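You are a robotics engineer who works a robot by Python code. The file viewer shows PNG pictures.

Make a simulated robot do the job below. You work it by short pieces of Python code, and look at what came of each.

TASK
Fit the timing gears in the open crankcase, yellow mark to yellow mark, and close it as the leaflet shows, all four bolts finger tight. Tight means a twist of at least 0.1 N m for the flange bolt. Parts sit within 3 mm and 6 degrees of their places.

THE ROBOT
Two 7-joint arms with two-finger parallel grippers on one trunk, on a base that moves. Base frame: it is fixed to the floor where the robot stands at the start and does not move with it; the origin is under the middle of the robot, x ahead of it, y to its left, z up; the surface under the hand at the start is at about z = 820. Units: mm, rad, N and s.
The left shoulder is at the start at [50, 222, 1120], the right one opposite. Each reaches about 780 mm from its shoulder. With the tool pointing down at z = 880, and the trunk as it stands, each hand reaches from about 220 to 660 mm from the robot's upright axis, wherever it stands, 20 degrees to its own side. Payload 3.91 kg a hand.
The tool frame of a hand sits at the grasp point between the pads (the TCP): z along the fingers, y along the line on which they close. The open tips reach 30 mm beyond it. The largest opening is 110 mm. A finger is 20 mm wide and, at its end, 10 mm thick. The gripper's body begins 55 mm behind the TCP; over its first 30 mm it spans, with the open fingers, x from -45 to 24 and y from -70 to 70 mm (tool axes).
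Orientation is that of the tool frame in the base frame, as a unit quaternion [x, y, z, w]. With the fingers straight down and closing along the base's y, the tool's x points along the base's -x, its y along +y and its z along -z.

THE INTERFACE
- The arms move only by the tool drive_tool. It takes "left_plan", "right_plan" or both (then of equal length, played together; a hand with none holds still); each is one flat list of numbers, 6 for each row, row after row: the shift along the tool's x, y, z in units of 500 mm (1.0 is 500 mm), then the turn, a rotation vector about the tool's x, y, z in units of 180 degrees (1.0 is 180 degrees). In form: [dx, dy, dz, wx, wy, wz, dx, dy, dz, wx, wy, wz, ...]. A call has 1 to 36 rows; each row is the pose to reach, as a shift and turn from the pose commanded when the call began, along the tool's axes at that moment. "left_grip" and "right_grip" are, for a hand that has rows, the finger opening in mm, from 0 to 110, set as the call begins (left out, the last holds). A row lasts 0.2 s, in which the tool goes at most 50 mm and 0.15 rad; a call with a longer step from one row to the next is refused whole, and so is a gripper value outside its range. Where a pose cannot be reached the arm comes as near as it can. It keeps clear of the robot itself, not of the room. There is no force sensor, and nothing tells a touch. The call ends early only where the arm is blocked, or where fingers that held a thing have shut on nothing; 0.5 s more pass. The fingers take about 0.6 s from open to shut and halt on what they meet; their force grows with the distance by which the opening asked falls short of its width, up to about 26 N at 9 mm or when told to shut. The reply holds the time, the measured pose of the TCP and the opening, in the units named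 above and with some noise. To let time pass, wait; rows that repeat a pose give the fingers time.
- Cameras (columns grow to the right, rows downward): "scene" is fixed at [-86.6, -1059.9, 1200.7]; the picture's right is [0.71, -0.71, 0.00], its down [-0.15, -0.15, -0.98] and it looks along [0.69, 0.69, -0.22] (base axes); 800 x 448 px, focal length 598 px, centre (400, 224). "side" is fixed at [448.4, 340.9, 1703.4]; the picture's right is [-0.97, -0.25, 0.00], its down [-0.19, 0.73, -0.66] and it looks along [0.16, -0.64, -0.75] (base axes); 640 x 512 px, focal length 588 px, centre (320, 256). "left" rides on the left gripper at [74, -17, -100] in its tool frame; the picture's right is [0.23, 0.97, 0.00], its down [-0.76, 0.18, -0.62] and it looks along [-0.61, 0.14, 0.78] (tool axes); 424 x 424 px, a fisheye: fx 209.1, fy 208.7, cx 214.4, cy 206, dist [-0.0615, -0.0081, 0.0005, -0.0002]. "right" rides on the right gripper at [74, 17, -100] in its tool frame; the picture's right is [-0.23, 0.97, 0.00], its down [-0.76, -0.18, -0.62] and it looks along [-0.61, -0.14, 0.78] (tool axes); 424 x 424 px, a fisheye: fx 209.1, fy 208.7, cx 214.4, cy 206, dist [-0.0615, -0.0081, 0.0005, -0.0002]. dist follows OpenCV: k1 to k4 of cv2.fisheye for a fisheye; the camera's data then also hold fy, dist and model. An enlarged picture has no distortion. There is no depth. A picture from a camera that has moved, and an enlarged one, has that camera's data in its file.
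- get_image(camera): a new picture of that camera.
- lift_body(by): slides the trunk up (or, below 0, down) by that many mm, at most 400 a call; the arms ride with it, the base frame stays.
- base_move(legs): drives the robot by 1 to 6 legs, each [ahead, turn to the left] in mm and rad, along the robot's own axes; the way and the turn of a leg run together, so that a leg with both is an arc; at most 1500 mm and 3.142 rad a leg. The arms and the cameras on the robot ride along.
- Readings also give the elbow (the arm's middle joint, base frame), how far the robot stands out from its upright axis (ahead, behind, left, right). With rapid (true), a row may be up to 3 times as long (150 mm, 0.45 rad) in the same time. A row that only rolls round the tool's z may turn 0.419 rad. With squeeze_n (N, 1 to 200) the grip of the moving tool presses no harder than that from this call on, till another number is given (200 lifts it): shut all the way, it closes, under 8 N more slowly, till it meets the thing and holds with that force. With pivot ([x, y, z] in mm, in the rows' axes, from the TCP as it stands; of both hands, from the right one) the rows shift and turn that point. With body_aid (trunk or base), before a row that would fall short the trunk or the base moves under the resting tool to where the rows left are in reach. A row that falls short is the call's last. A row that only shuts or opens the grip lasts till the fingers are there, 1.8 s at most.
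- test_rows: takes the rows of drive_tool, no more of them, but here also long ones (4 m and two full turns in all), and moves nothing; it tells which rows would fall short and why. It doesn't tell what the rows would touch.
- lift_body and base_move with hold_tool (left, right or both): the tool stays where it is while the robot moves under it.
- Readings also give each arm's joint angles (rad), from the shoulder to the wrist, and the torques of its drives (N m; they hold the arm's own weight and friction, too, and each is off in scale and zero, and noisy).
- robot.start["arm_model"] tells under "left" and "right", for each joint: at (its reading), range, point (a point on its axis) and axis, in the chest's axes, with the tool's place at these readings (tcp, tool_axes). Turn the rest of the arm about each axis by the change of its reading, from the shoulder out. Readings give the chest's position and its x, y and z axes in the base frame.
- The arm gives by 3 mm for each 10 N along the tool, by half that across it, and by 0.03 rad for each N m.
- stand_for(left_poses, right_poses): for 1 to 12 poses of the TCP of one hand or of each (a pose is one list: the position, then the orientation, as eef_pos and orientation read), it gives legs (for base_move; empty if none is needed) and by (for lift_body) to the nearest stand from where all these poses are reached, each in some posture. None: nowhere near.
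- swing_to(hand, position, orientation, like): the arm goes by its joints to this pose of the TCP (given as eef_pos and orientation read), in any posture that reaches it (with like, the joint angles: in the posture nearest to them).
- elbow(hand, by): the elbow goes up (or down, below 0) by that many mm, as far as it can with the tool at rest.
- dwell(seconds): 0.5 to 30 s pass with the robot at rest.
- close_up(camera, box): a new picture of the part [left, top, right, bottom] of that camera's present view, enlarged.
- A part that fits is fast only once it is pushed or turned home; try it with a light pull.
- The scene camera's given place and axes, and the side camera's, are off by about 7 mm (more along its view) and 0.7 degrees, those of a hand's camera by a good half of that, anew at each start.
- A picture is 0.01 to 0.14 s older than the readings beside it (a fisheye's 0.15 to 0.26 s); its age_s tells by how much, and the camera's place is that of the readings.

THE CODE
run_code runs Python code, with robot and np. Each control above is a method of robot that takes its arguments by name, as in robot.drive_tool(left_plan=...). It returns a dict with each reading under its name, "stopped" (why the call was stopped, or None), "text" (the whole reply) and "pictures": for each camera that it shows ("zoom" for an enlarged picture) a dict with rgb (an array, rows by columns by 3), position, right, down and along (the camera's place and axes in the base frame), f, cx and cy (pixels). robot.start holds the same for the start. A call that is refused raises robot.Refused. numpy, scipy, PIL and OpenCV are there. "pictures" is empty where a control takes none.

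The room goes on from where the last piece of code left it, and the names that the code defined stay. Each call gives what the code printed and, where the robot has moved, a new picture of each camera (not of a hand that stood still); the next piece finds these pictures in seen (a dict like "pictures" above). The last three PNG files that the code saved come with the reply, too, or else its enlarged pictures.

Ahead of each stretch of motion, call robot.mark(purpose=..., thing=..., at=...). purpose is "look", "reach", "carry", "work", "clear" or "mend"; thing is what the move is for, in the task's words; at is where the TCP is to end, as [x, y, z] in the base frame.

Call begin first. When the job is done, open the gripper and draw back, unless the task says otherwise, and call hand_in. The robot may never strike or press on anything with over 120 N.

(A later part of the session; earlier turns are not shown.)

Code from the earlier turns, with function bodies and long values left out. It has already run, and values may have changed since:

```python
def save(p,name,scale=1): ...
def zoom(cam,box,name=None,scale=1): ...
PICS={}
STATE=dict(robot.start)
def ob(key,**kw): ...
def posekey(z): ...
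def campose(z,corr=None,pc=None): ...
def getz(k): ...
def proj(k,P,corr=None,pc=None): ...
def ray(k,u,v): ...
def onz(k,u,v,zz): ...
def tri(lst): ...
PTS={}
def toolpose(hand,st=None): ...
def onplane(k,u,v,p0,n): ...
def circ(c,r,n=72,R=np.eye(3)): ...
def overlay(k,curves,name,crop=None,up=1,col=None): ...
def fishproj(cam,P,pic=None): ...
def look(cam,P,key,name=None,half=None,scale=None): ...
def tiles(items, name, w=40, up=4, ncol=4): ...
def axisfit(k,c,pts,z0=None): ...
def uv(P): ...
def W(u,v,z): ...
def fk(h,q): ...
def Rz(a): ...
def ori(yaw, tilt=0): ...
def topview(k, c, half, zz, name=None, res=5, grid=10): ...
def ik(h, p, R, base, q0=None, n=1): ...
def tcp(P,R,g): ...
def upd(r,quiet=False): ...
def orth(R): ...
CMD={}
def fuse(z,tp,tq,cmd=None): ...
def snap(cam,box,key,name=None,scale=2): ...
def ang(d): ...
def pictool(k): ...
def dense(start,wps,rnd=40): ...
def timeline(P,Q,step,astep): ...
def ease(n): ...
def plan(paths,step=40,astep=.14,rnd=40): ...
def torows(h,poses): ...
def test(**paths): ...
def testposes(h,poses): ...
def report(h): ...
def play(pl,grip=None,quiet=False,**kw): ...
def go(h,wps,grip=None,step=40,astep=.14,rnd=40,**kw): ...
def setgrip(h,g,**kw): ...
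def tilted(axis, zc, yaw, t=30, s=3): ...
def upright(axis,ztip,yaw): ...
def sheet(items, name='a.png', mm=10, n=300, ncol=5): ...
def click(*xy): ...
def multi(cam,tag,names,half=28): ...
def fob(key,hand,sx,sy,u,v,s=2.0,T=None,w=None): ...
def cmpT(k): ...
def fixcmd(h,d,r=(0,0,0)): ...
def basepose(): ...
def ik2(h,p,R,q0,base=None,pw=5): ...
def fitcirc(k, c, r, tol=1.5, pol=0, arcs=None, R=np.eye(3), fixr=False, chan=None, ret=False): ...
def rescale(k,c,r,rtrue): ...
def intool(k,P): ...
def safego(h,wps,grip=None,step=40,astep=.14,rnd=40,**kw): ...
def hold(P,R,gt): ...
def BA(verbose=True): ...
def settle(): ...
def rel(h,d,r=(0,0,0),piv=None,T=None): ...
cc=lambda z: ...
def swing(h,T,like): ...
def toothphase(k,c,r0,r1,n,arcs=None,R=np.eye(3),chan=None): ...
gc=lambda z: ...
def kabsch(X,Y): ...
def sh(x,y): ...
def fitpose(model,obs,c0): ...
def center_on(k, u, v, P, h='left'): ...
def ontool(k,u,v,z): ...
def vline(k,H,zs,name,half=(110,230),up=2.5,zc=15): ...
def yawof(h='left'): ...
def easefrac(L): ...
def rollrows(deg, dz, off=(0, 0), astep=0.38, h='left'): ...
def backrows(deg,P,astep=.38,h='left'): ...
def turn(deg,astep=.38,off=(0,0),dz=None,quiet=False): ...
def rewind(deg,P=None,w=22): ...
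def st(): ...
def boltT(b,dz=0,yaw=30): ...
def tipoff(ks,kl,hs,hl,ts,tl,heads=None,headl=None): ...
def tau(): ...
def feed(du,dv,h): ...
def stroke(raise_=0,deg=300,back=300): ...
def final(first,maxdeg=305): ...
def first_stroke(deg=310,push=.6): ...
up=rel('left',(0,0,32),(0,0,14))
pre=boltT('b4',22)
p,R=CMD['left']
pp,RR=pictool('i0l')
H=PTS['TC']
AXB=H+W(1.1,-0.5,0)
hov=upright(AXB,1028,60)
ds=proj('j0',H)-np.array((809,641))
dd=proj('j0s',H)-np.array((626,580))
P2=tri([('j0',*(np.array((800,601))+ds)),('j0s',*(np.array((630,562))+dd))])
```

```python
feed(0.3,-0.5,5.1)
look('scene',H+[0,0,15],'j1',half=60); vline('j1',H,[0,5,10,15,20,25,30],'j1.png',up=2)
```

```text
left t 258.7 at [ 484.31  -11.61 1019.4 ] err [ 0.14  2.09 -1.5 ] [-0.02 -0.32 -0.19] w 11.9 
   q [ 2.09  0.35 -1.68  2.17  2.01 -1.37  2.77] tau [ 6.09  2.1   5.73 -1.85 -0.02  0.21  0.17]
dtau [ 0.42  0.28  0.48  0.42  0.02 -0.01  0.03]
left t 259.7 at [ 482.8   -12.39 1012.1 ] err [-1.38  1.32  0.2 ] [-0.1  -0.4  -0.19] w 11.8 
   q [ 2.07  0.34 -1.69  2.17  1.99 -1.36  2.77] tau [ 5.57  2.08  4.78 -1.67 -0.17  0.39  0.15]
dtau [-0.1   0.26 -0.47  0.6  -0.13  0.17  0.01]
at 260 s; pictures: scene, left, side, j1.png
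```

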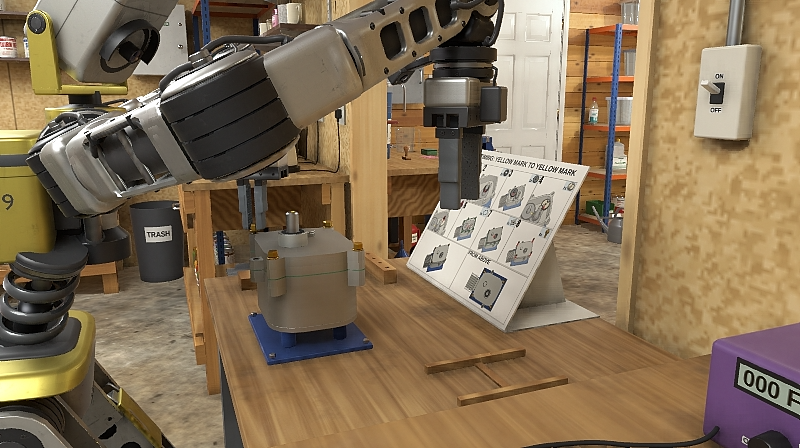

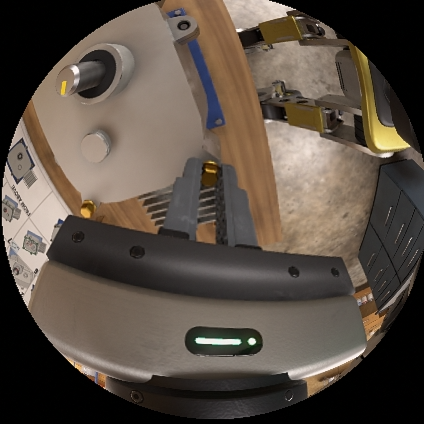

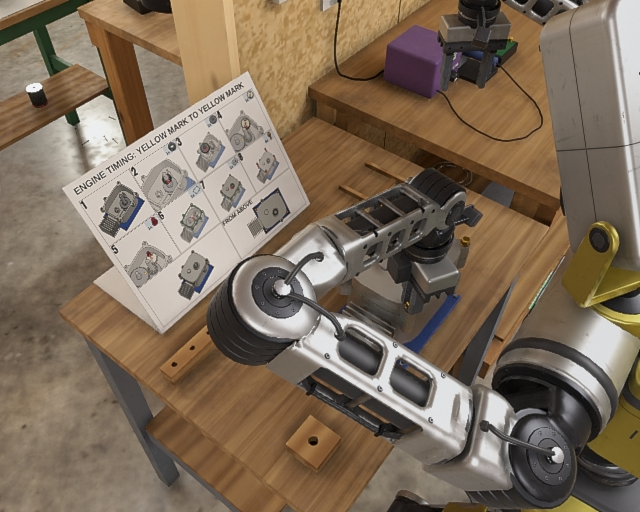

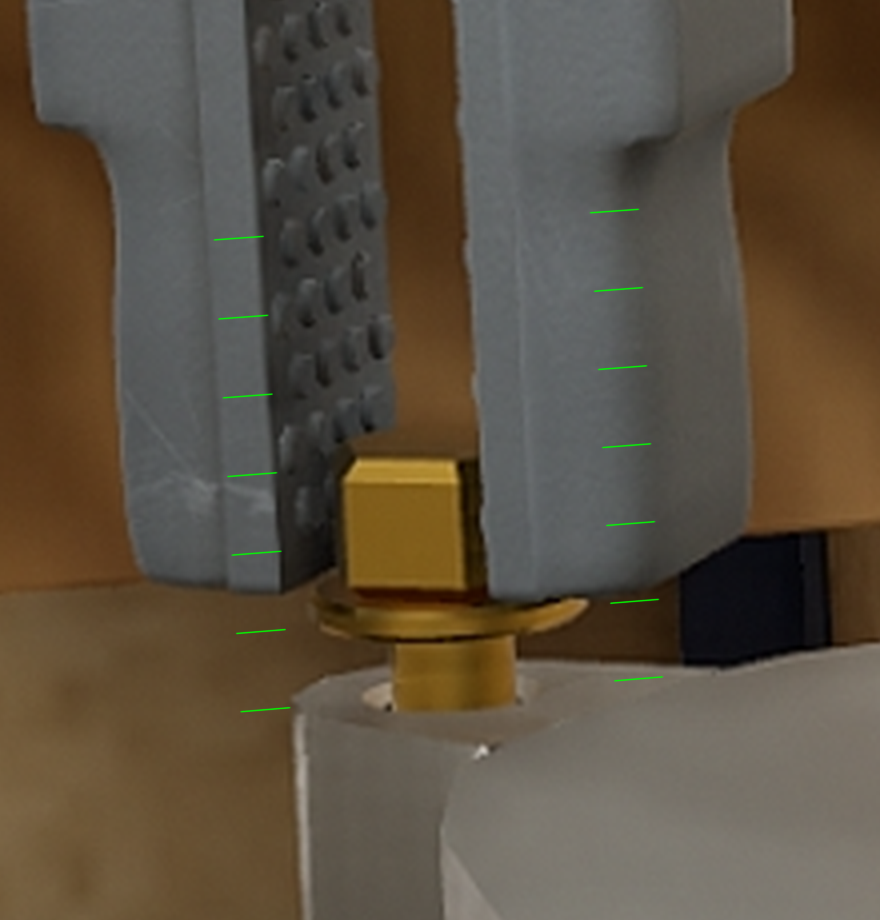

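```python
robot.mark(purpose="work",thing="flange bolt",at=[float(x) for x in CMD['left'][0]-[0,0,5]])
first_stroke(310,push=.5)
look('scene',H+[0,0,15],'j2',half=60); vline('j2',H,[0,5,10,15,20,25,30],'j2.png',up=2)
```

```text
left t 263.5 at [ 483.21  -13.08 1011.5 ] err [-0.97  0.62  1.18] [-0.18 -0.42  0.14] w 11.8 
   q [ 1.68  0.33 -1.35  2.17  1.8  -1.72 -2.51] tau [ 6.15  1.06  4.86 -0.82 -0.28  0.24  0.05]
at 263 s; pictures: scene, left, side, j2.png
```

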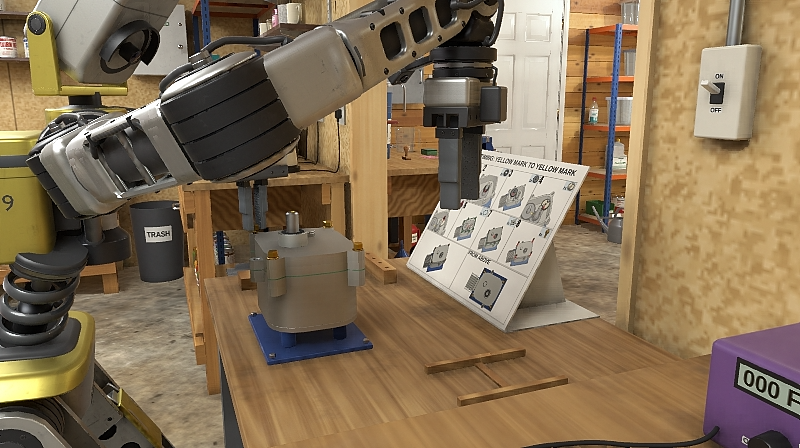

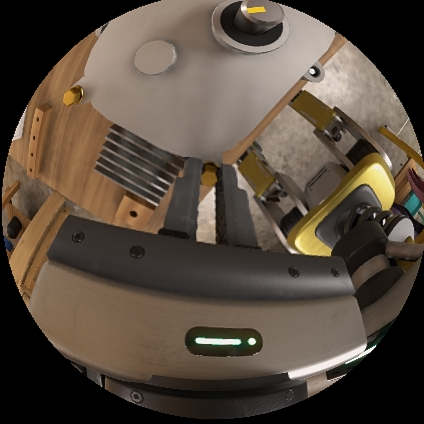

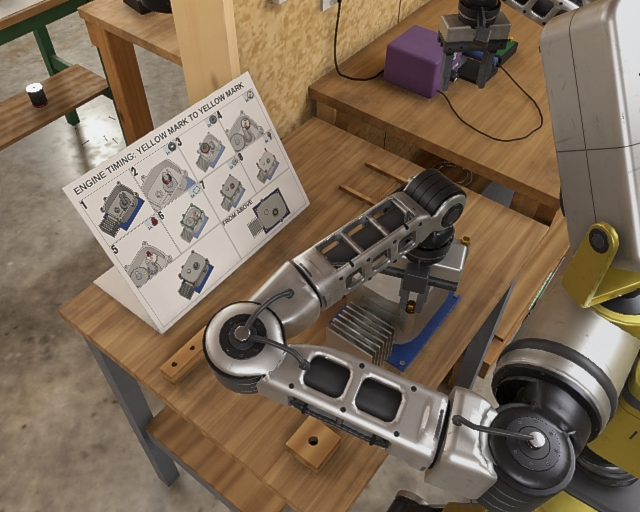

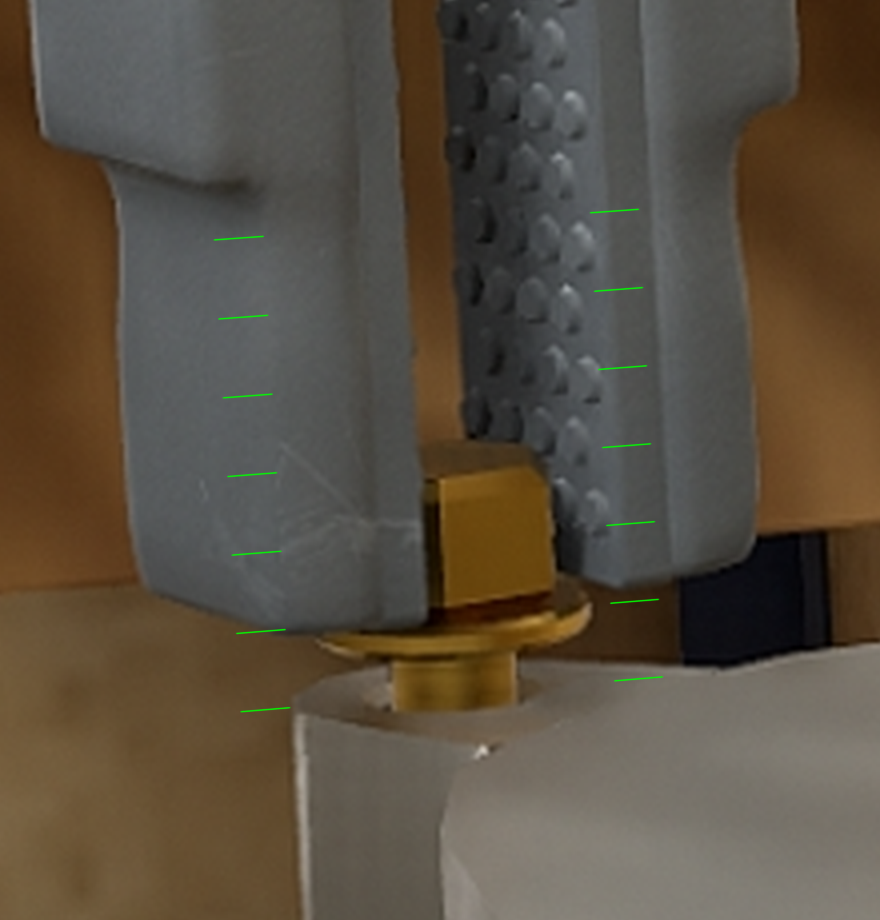

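```python
stroke(2.0); stroke(); stroke()
look('scene',H+[0,0,15],'j3',half=60); vline('j3',H,[0,5,10,15,20,25,30],'j3.png',up=2)
final(252,maxdeg=300)
look('scene',H+[0,0,15],'j4',half=60); vline('j4',H,[0,5,10,15,20,25,30],'j4.png',up=2)
look('left',H+[0,0,15],'j4l',name='j4l.png',half=45)
```

```text
left t 267.4 at [ 482.74  -12.52 1010.3 ] err [-1.43  1.18 -2.02] [ 0.07 -0.09  0.3 ] w 22.0 
   q [ 2.28  0.29 -1.87  2.17  2.13 -1.17  2.5 ] tau [ 6.31  1.82  4.66 -2.98  0.06  0.16  0.14]
left t 267.9 at [ 482.65  -12.56 1010.3 ] err [-1.52  1.14 -2.02] [ 0.07 -0.09  0.3 ] w 11.8 
   q [ 2.28  0.29 -1.87  2.17  2.13 -1.17  2.5 ] tau [ 5.86  2.95  4.89 -2.32 -0.07  0.12  0.05]
left t 272.0 at [ 483.15  -13.43 1011.  ] err [-1.03  0.27 -0.28] [-0.05 -0.11  0.05] w 11.8 
   q [ 1.67  0.32 -1.35  2.17  1.79 -1.72 -2.51] tau [ 7.93  0.77  7.74 -0.82 -0.04 -0.04  0.22]
left t 276.9 at [ 482.51  -12.73 1010.8 ] err [-1.67  0.97 -0.48] [ 0.23 -0.11 -0.06] w 21.8 
   q [ 2.26  0.3  -1.86  2.17  2.12 -1.19  2.51] tau [ 5.7   2.25  4.98 -2.14  0.02  0.1   0.13]
left t 277.4 at [ 482.41  -12.99 1010.9 ] err [-1.77  0.71 -0.38] [ 0.23 -0.11  0.05] w 11.9 
   q [ 2.26  0.3  -1.85  2.17  2.12 -1.19  2.51] tau [ 5.72  2.79  5.05 -2.14  0.   -0.01  0.07]
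left t 281.0 at [ 482.69  -13.63 1008.8 ] err [-1.49  0.07 -1.44] [-0.18 -0.42 -0.11] w 11.9 
   q [ 1.68  0.32 -1.35  2.18  1.79 -1.72 -2.51] tau [ 6.68  0.06  7.37 -0.75  0.17  0.61  0.03]
left t 285.0 at [ 482.78  -13.59 1009.3 ] err [-1.4   0.11 -0.94] [-0.02 -0.16  0.3 ] w 21.9 
   q [ 2.25  0.3  -1.85  2.17  2.11 -1.19  2.52] tau [ 6.23  1.77  5.18 -2.62  0.03  0.03  0.12]
left t 285.5 at [ 482.61  -13.45 1009.3 ] err [-1.57  0.25 -0.94] [-0.02 -0.16  0.05] w 11.9 
   q [ 2.25  0.3  -1.85  2.17  2.11 -1.2   2.52] tau [ 6.65  2.36  5.16 -2.35 -0.14  0.32  0.16]
left t 289.1 at [ 482.36  -13.12 1008.5 ] err [-1.82  0.58 -0.7 ] [ 0.02 -0.26 -0.35] w 11.9 
   q [ 1.67  0.32 -1.35  2.18  1.78 -1.73 -2.51] tau [ 6.29 -0.29  5.77 -1.11 -0.14  0.52  0.07]
left t 293.0 at [ 481.56  -13.8  1008.  ] err [-2.61 -0.1  -1.2 ] [ 0.07 -0.09  0.3 ] w 21.9 
   q [ 2.24  0.3  -1.84  2.17  2.09 -1.2   2.53] tau [ 5.85  1.73  5.43 -2.08  0.06  0.06  0.11]
left t 293.6 at [ 481.55  -14.02 1008.  ] err [-2.63 -0.32 -1.2 ] [ 0.16 -0.02  0.19] w 11.9 
   q [ 2.24  0.3  -1.84  2.17  2.09 -1.2   2.53] tau [ 5.97  2.89  5.05 -2.05 -0.06  0.13  0.07]
left t 296.8 at [ 482.2   -13.52 1007.2 ] err [-1.97  0.18 -1.12] [ 0.12 -0.34  0.42] w 11.9 
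   q [ 1.72  0.33 -1.4   2.18  1.81 -1.67 -1.67] tau [ 6.73 -0.63  6.81 -0.8   0.23  0.56 -0.27]
at 297 s; pictures: scene, left, side, j3.png, j4.png, j4l.png
```

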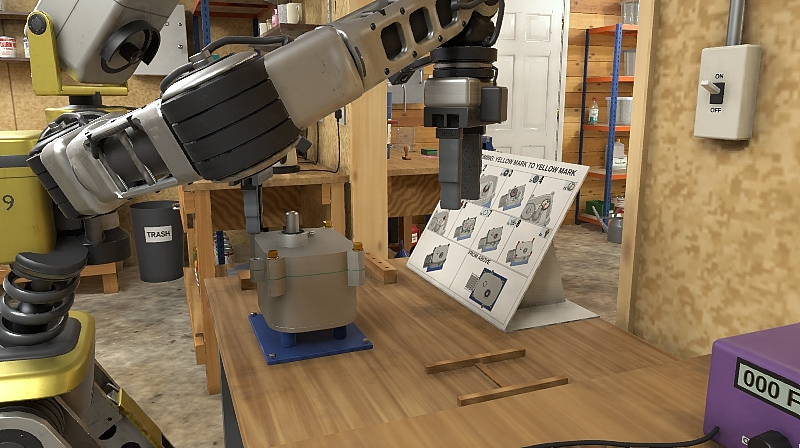

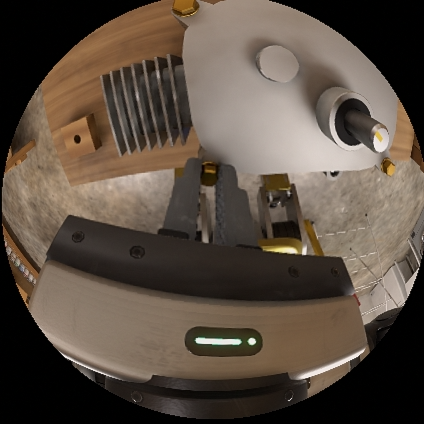

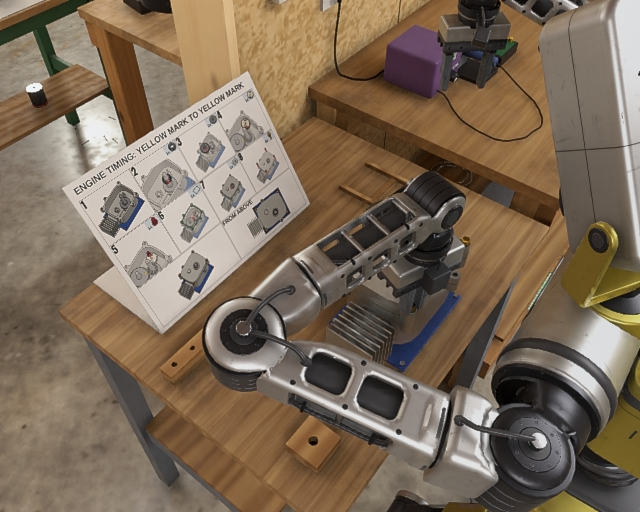

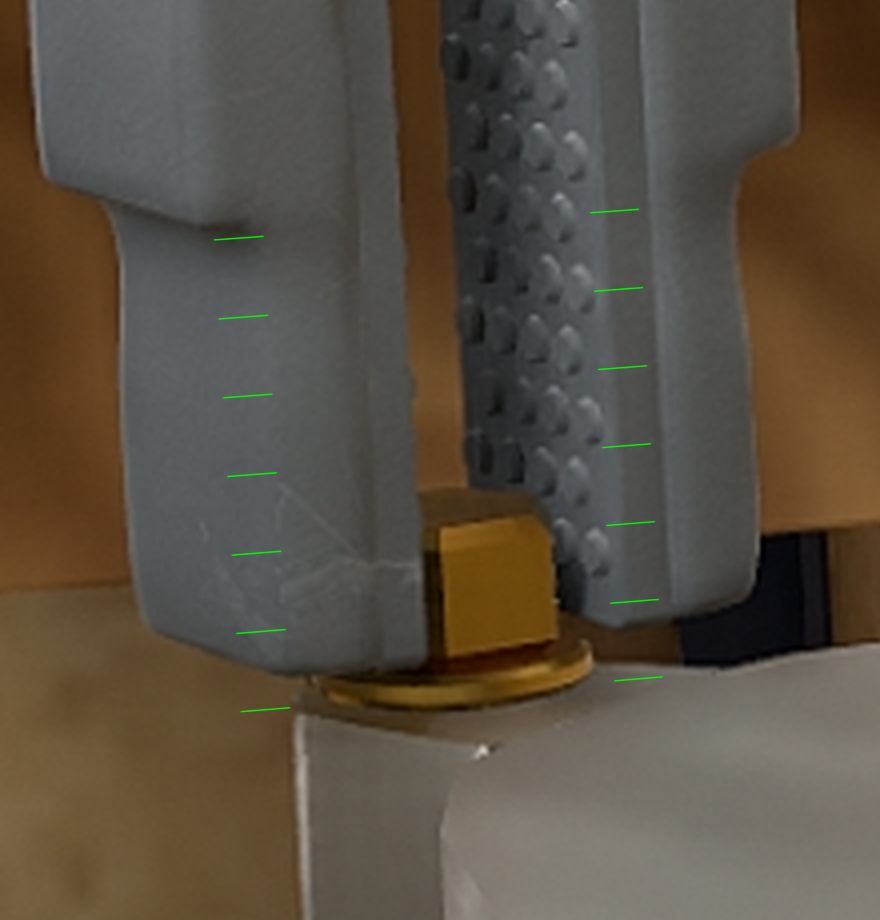

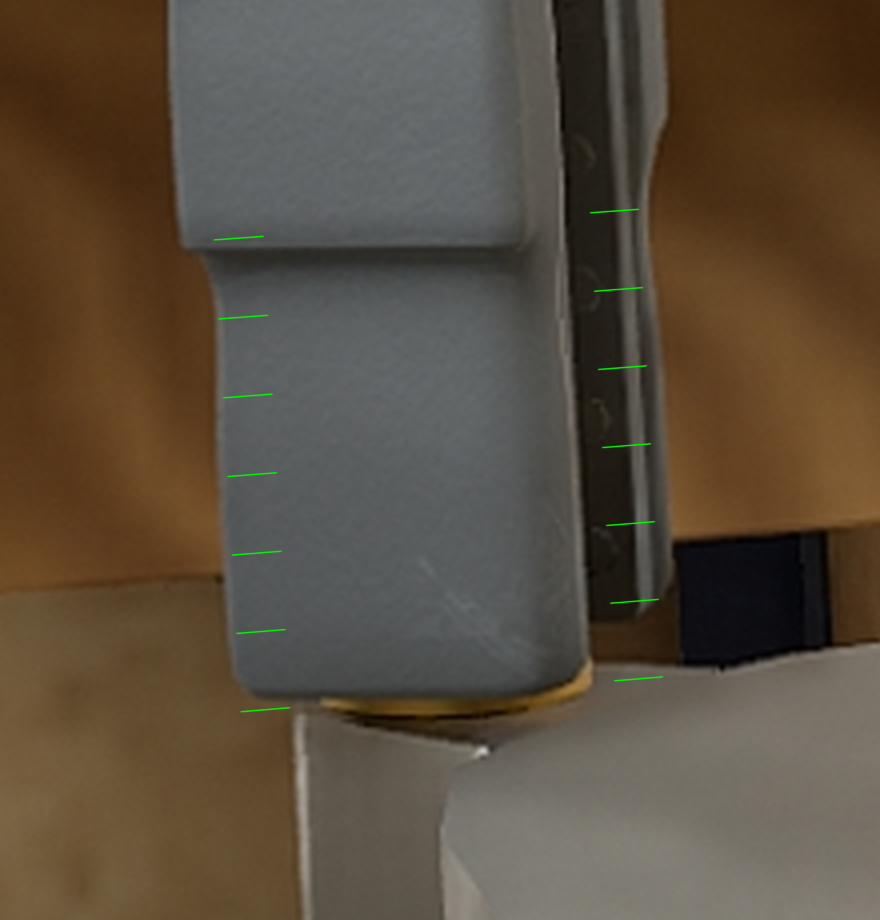

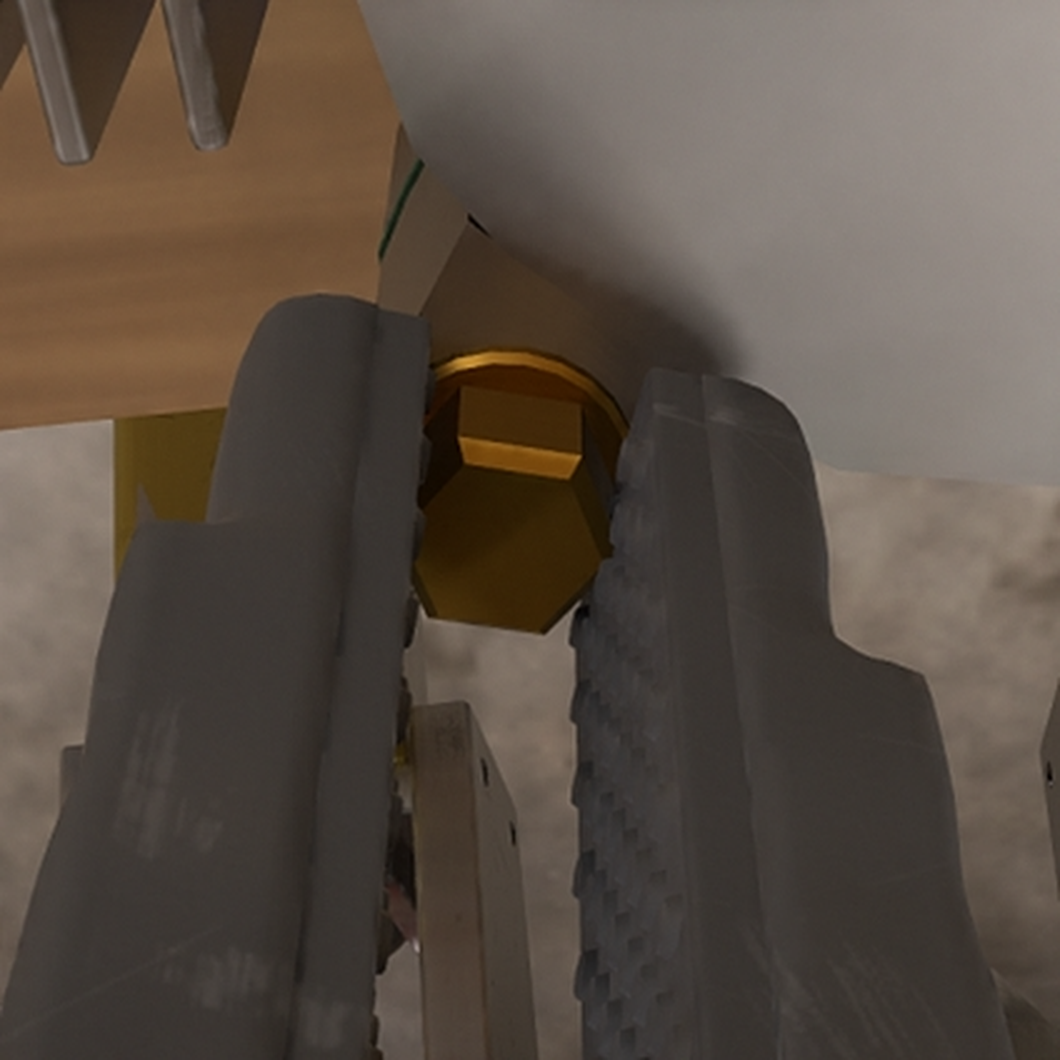

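```python
end=(W(520,215,1075),ori(-150))
robot.mark(purpose="clear",thing="flange bolt",at=[float(x) for x in end[0]])
setgrip('left',40)
safego('left',[rel('left',(0,0,50),(0,0,6)),end],step=38,rnd=22)
C=(PTS['TA']+PTS['TB']+PTS['TC']+PTS['TD'])/4
look('scene',C+[0,0,-10],'k0',name='k0.png',half=72)
look('side',C+[0,0,-10],'k0s',name='k0s.png',half=85)
```

```text
left t 297.3 at [ 481.67  -14.3  1008.1 ] err [-2.51 -0.6  -0.22] [ 0.01 -0.46 -0.2 ] w 40.2 
   q [ 1.72  0.33 -1.4   2.18  1.81 -1.67 -1.68] tau [ 6.73  0.44  5.53 -1.54 -0.04  0.09  0.11]
left t 299.9 at [ 517.34  217.92 1073.7 ] err [-2.66  2.92 -1.3 ] [-0.1  -0.05  0.24] w 40.2 
   q [ 1.81  1.15 -1.26  2.21  1.98 -1.92 -1.5 ] tau [ 5.68 -1.98  5.09 -1.87 -0.02  0.01  0.04]
at 300 s; pictures: scene, left, side, k0.png, k0s.png
```

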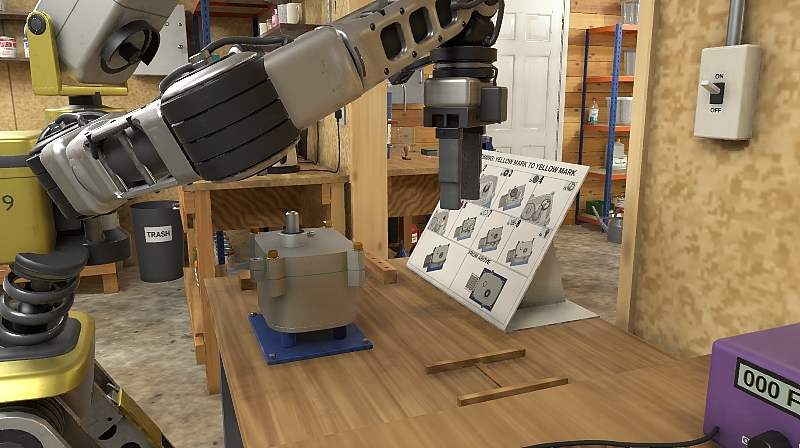

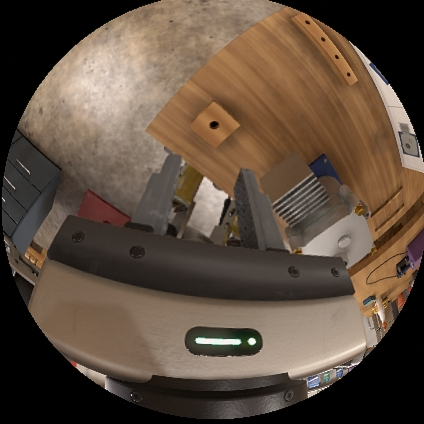

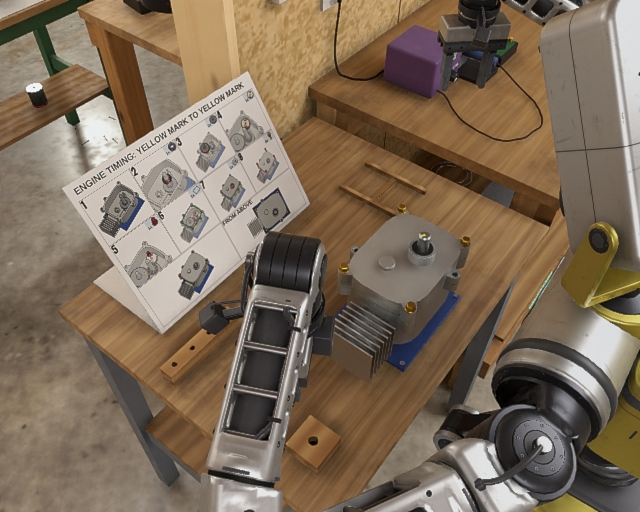

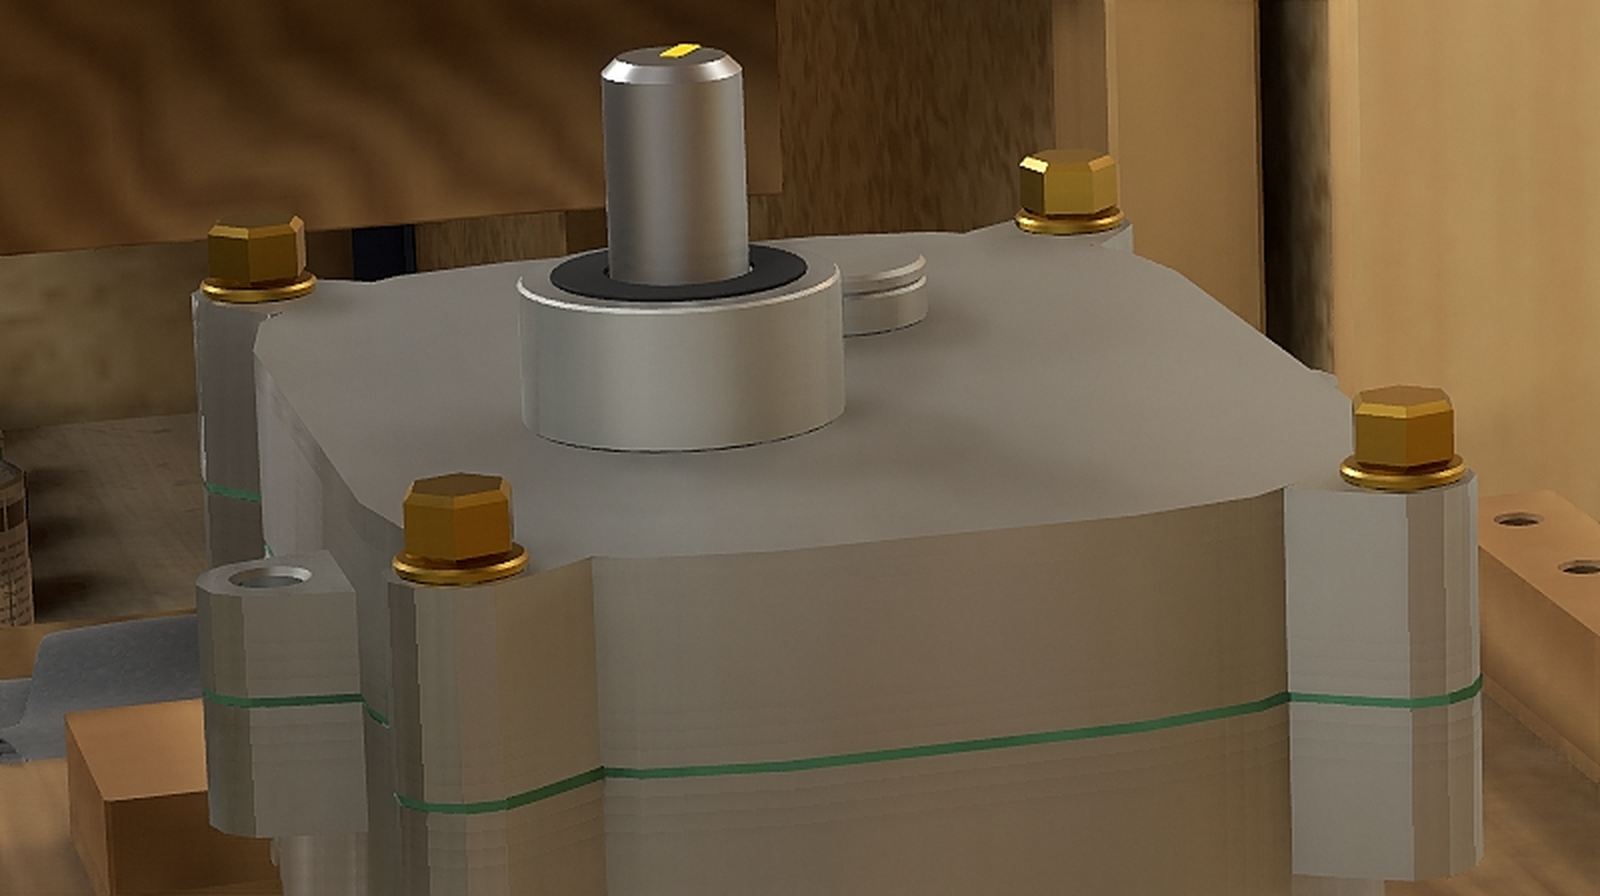

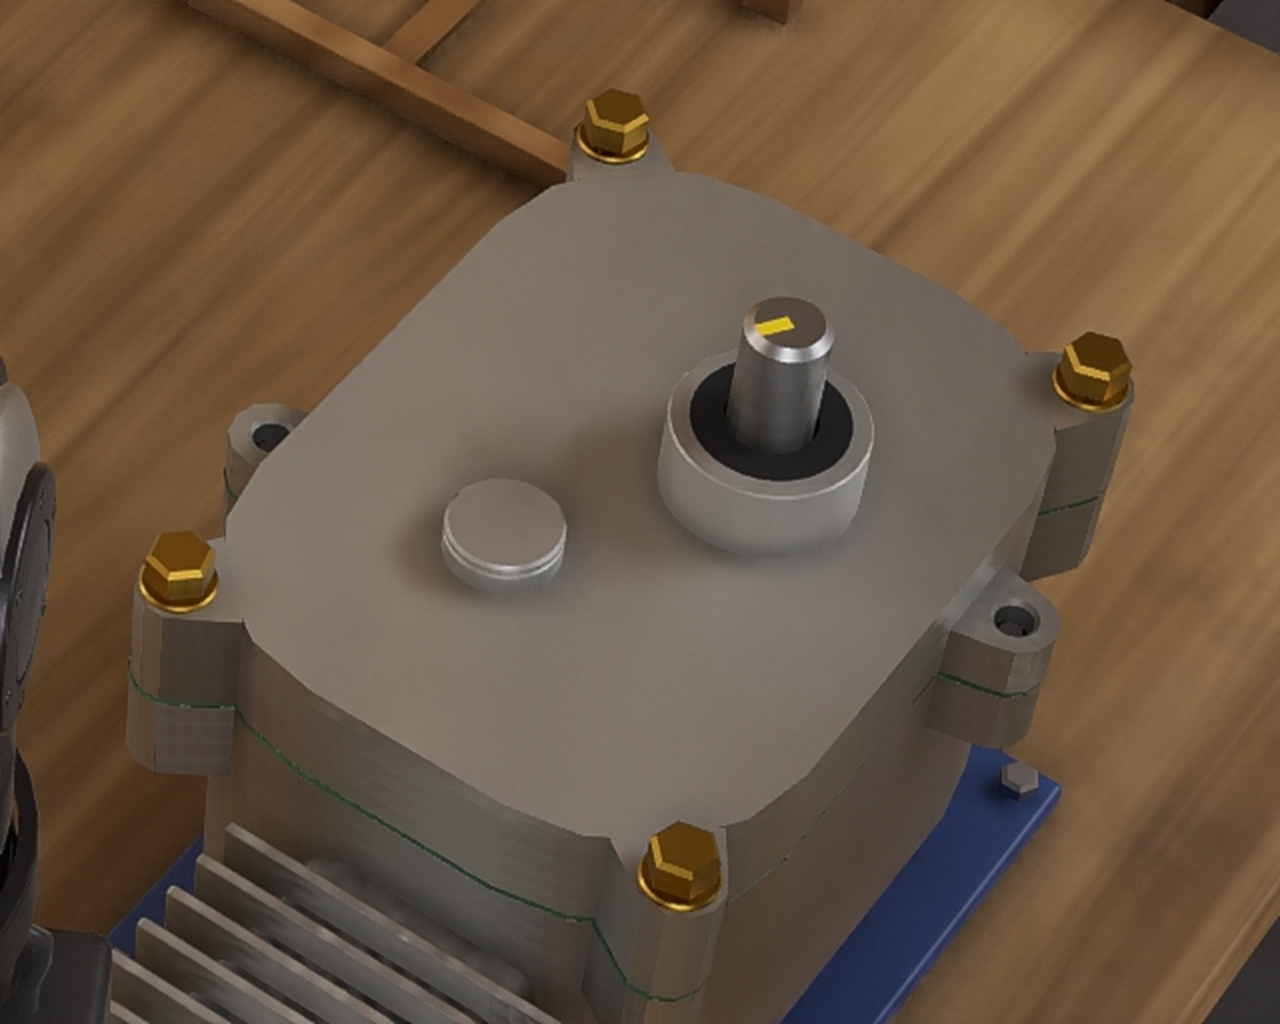

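```python
import cv2
from PIL import Image
tiles=[]
for hb,yaw in (('TD',-170),('TB',-198),('TA',-202),('TC',-202)):
    Hh=PTS[hb]+W(.2,.4,11.0)
    look('side',Hh,'m'+hb,half=54)
    img=np.array(PICS['m'+hb]['rgb']); sc=PICS['m'+hb]['scale']
    g=np.linspace(-11,11,440); UU,VV=np.meshgrid(g,-g)
    src=np.float32([(proj('m'+hb,Hh+W(a,b,0))/sc-.5) for a,b in ((-11,11),(11,11),(11,-11),(-11,-11))])
    M=cv2.getPerspectiveTransform(src,np.float32([[0,0],[440,0],[440,440],[0,440]]))
    t=cv2.warpPerspective(img.astype(np.uint8),M,(440,440),flags=cv2.INTER_CUBIC)
    pts=np.array([[220+20*5.9*np.cos(np.radians(yaw+90+60*i)),220-20*5.9*np.sin(np.radians(yaw+90+60*i))] for i in range(6)])
    cv2.polylines(t,[pts.round().astype(np.int32)],True,(0,255,255),1,cv2.LINE_AA)
    tiles.append(t)
Image.fromarray(np.concatenate(tiles,1)).save('hex.png')
```

```text
at 300 s; pictures: hex.png
```

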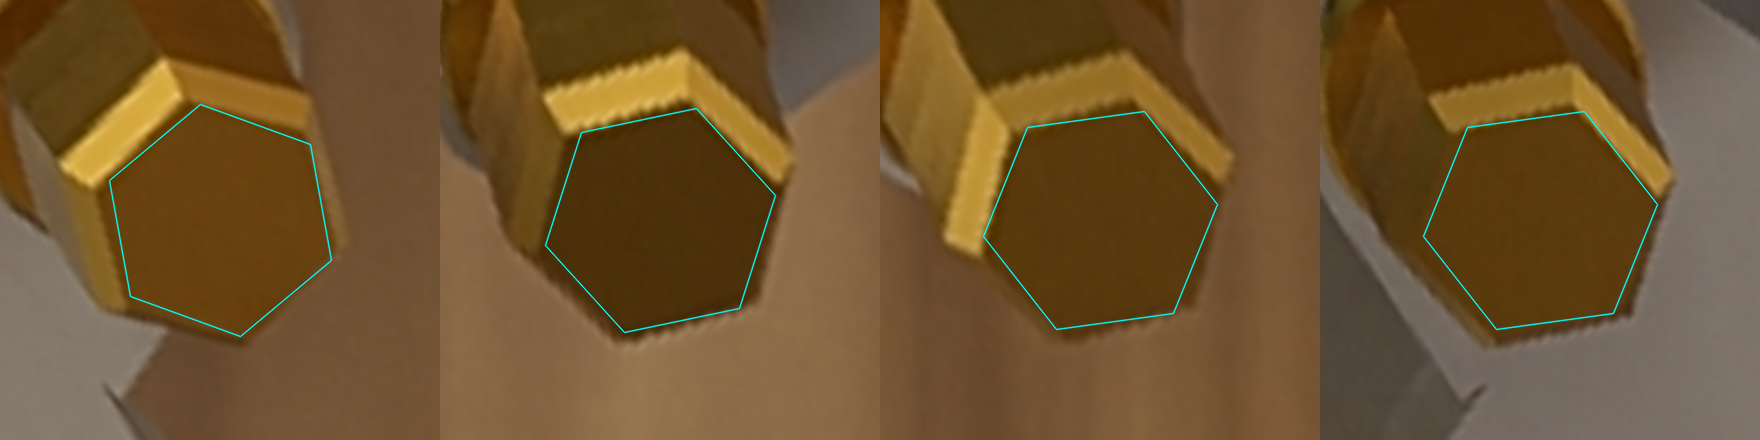

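Request:
hand_in()

```text
Handed in.
```

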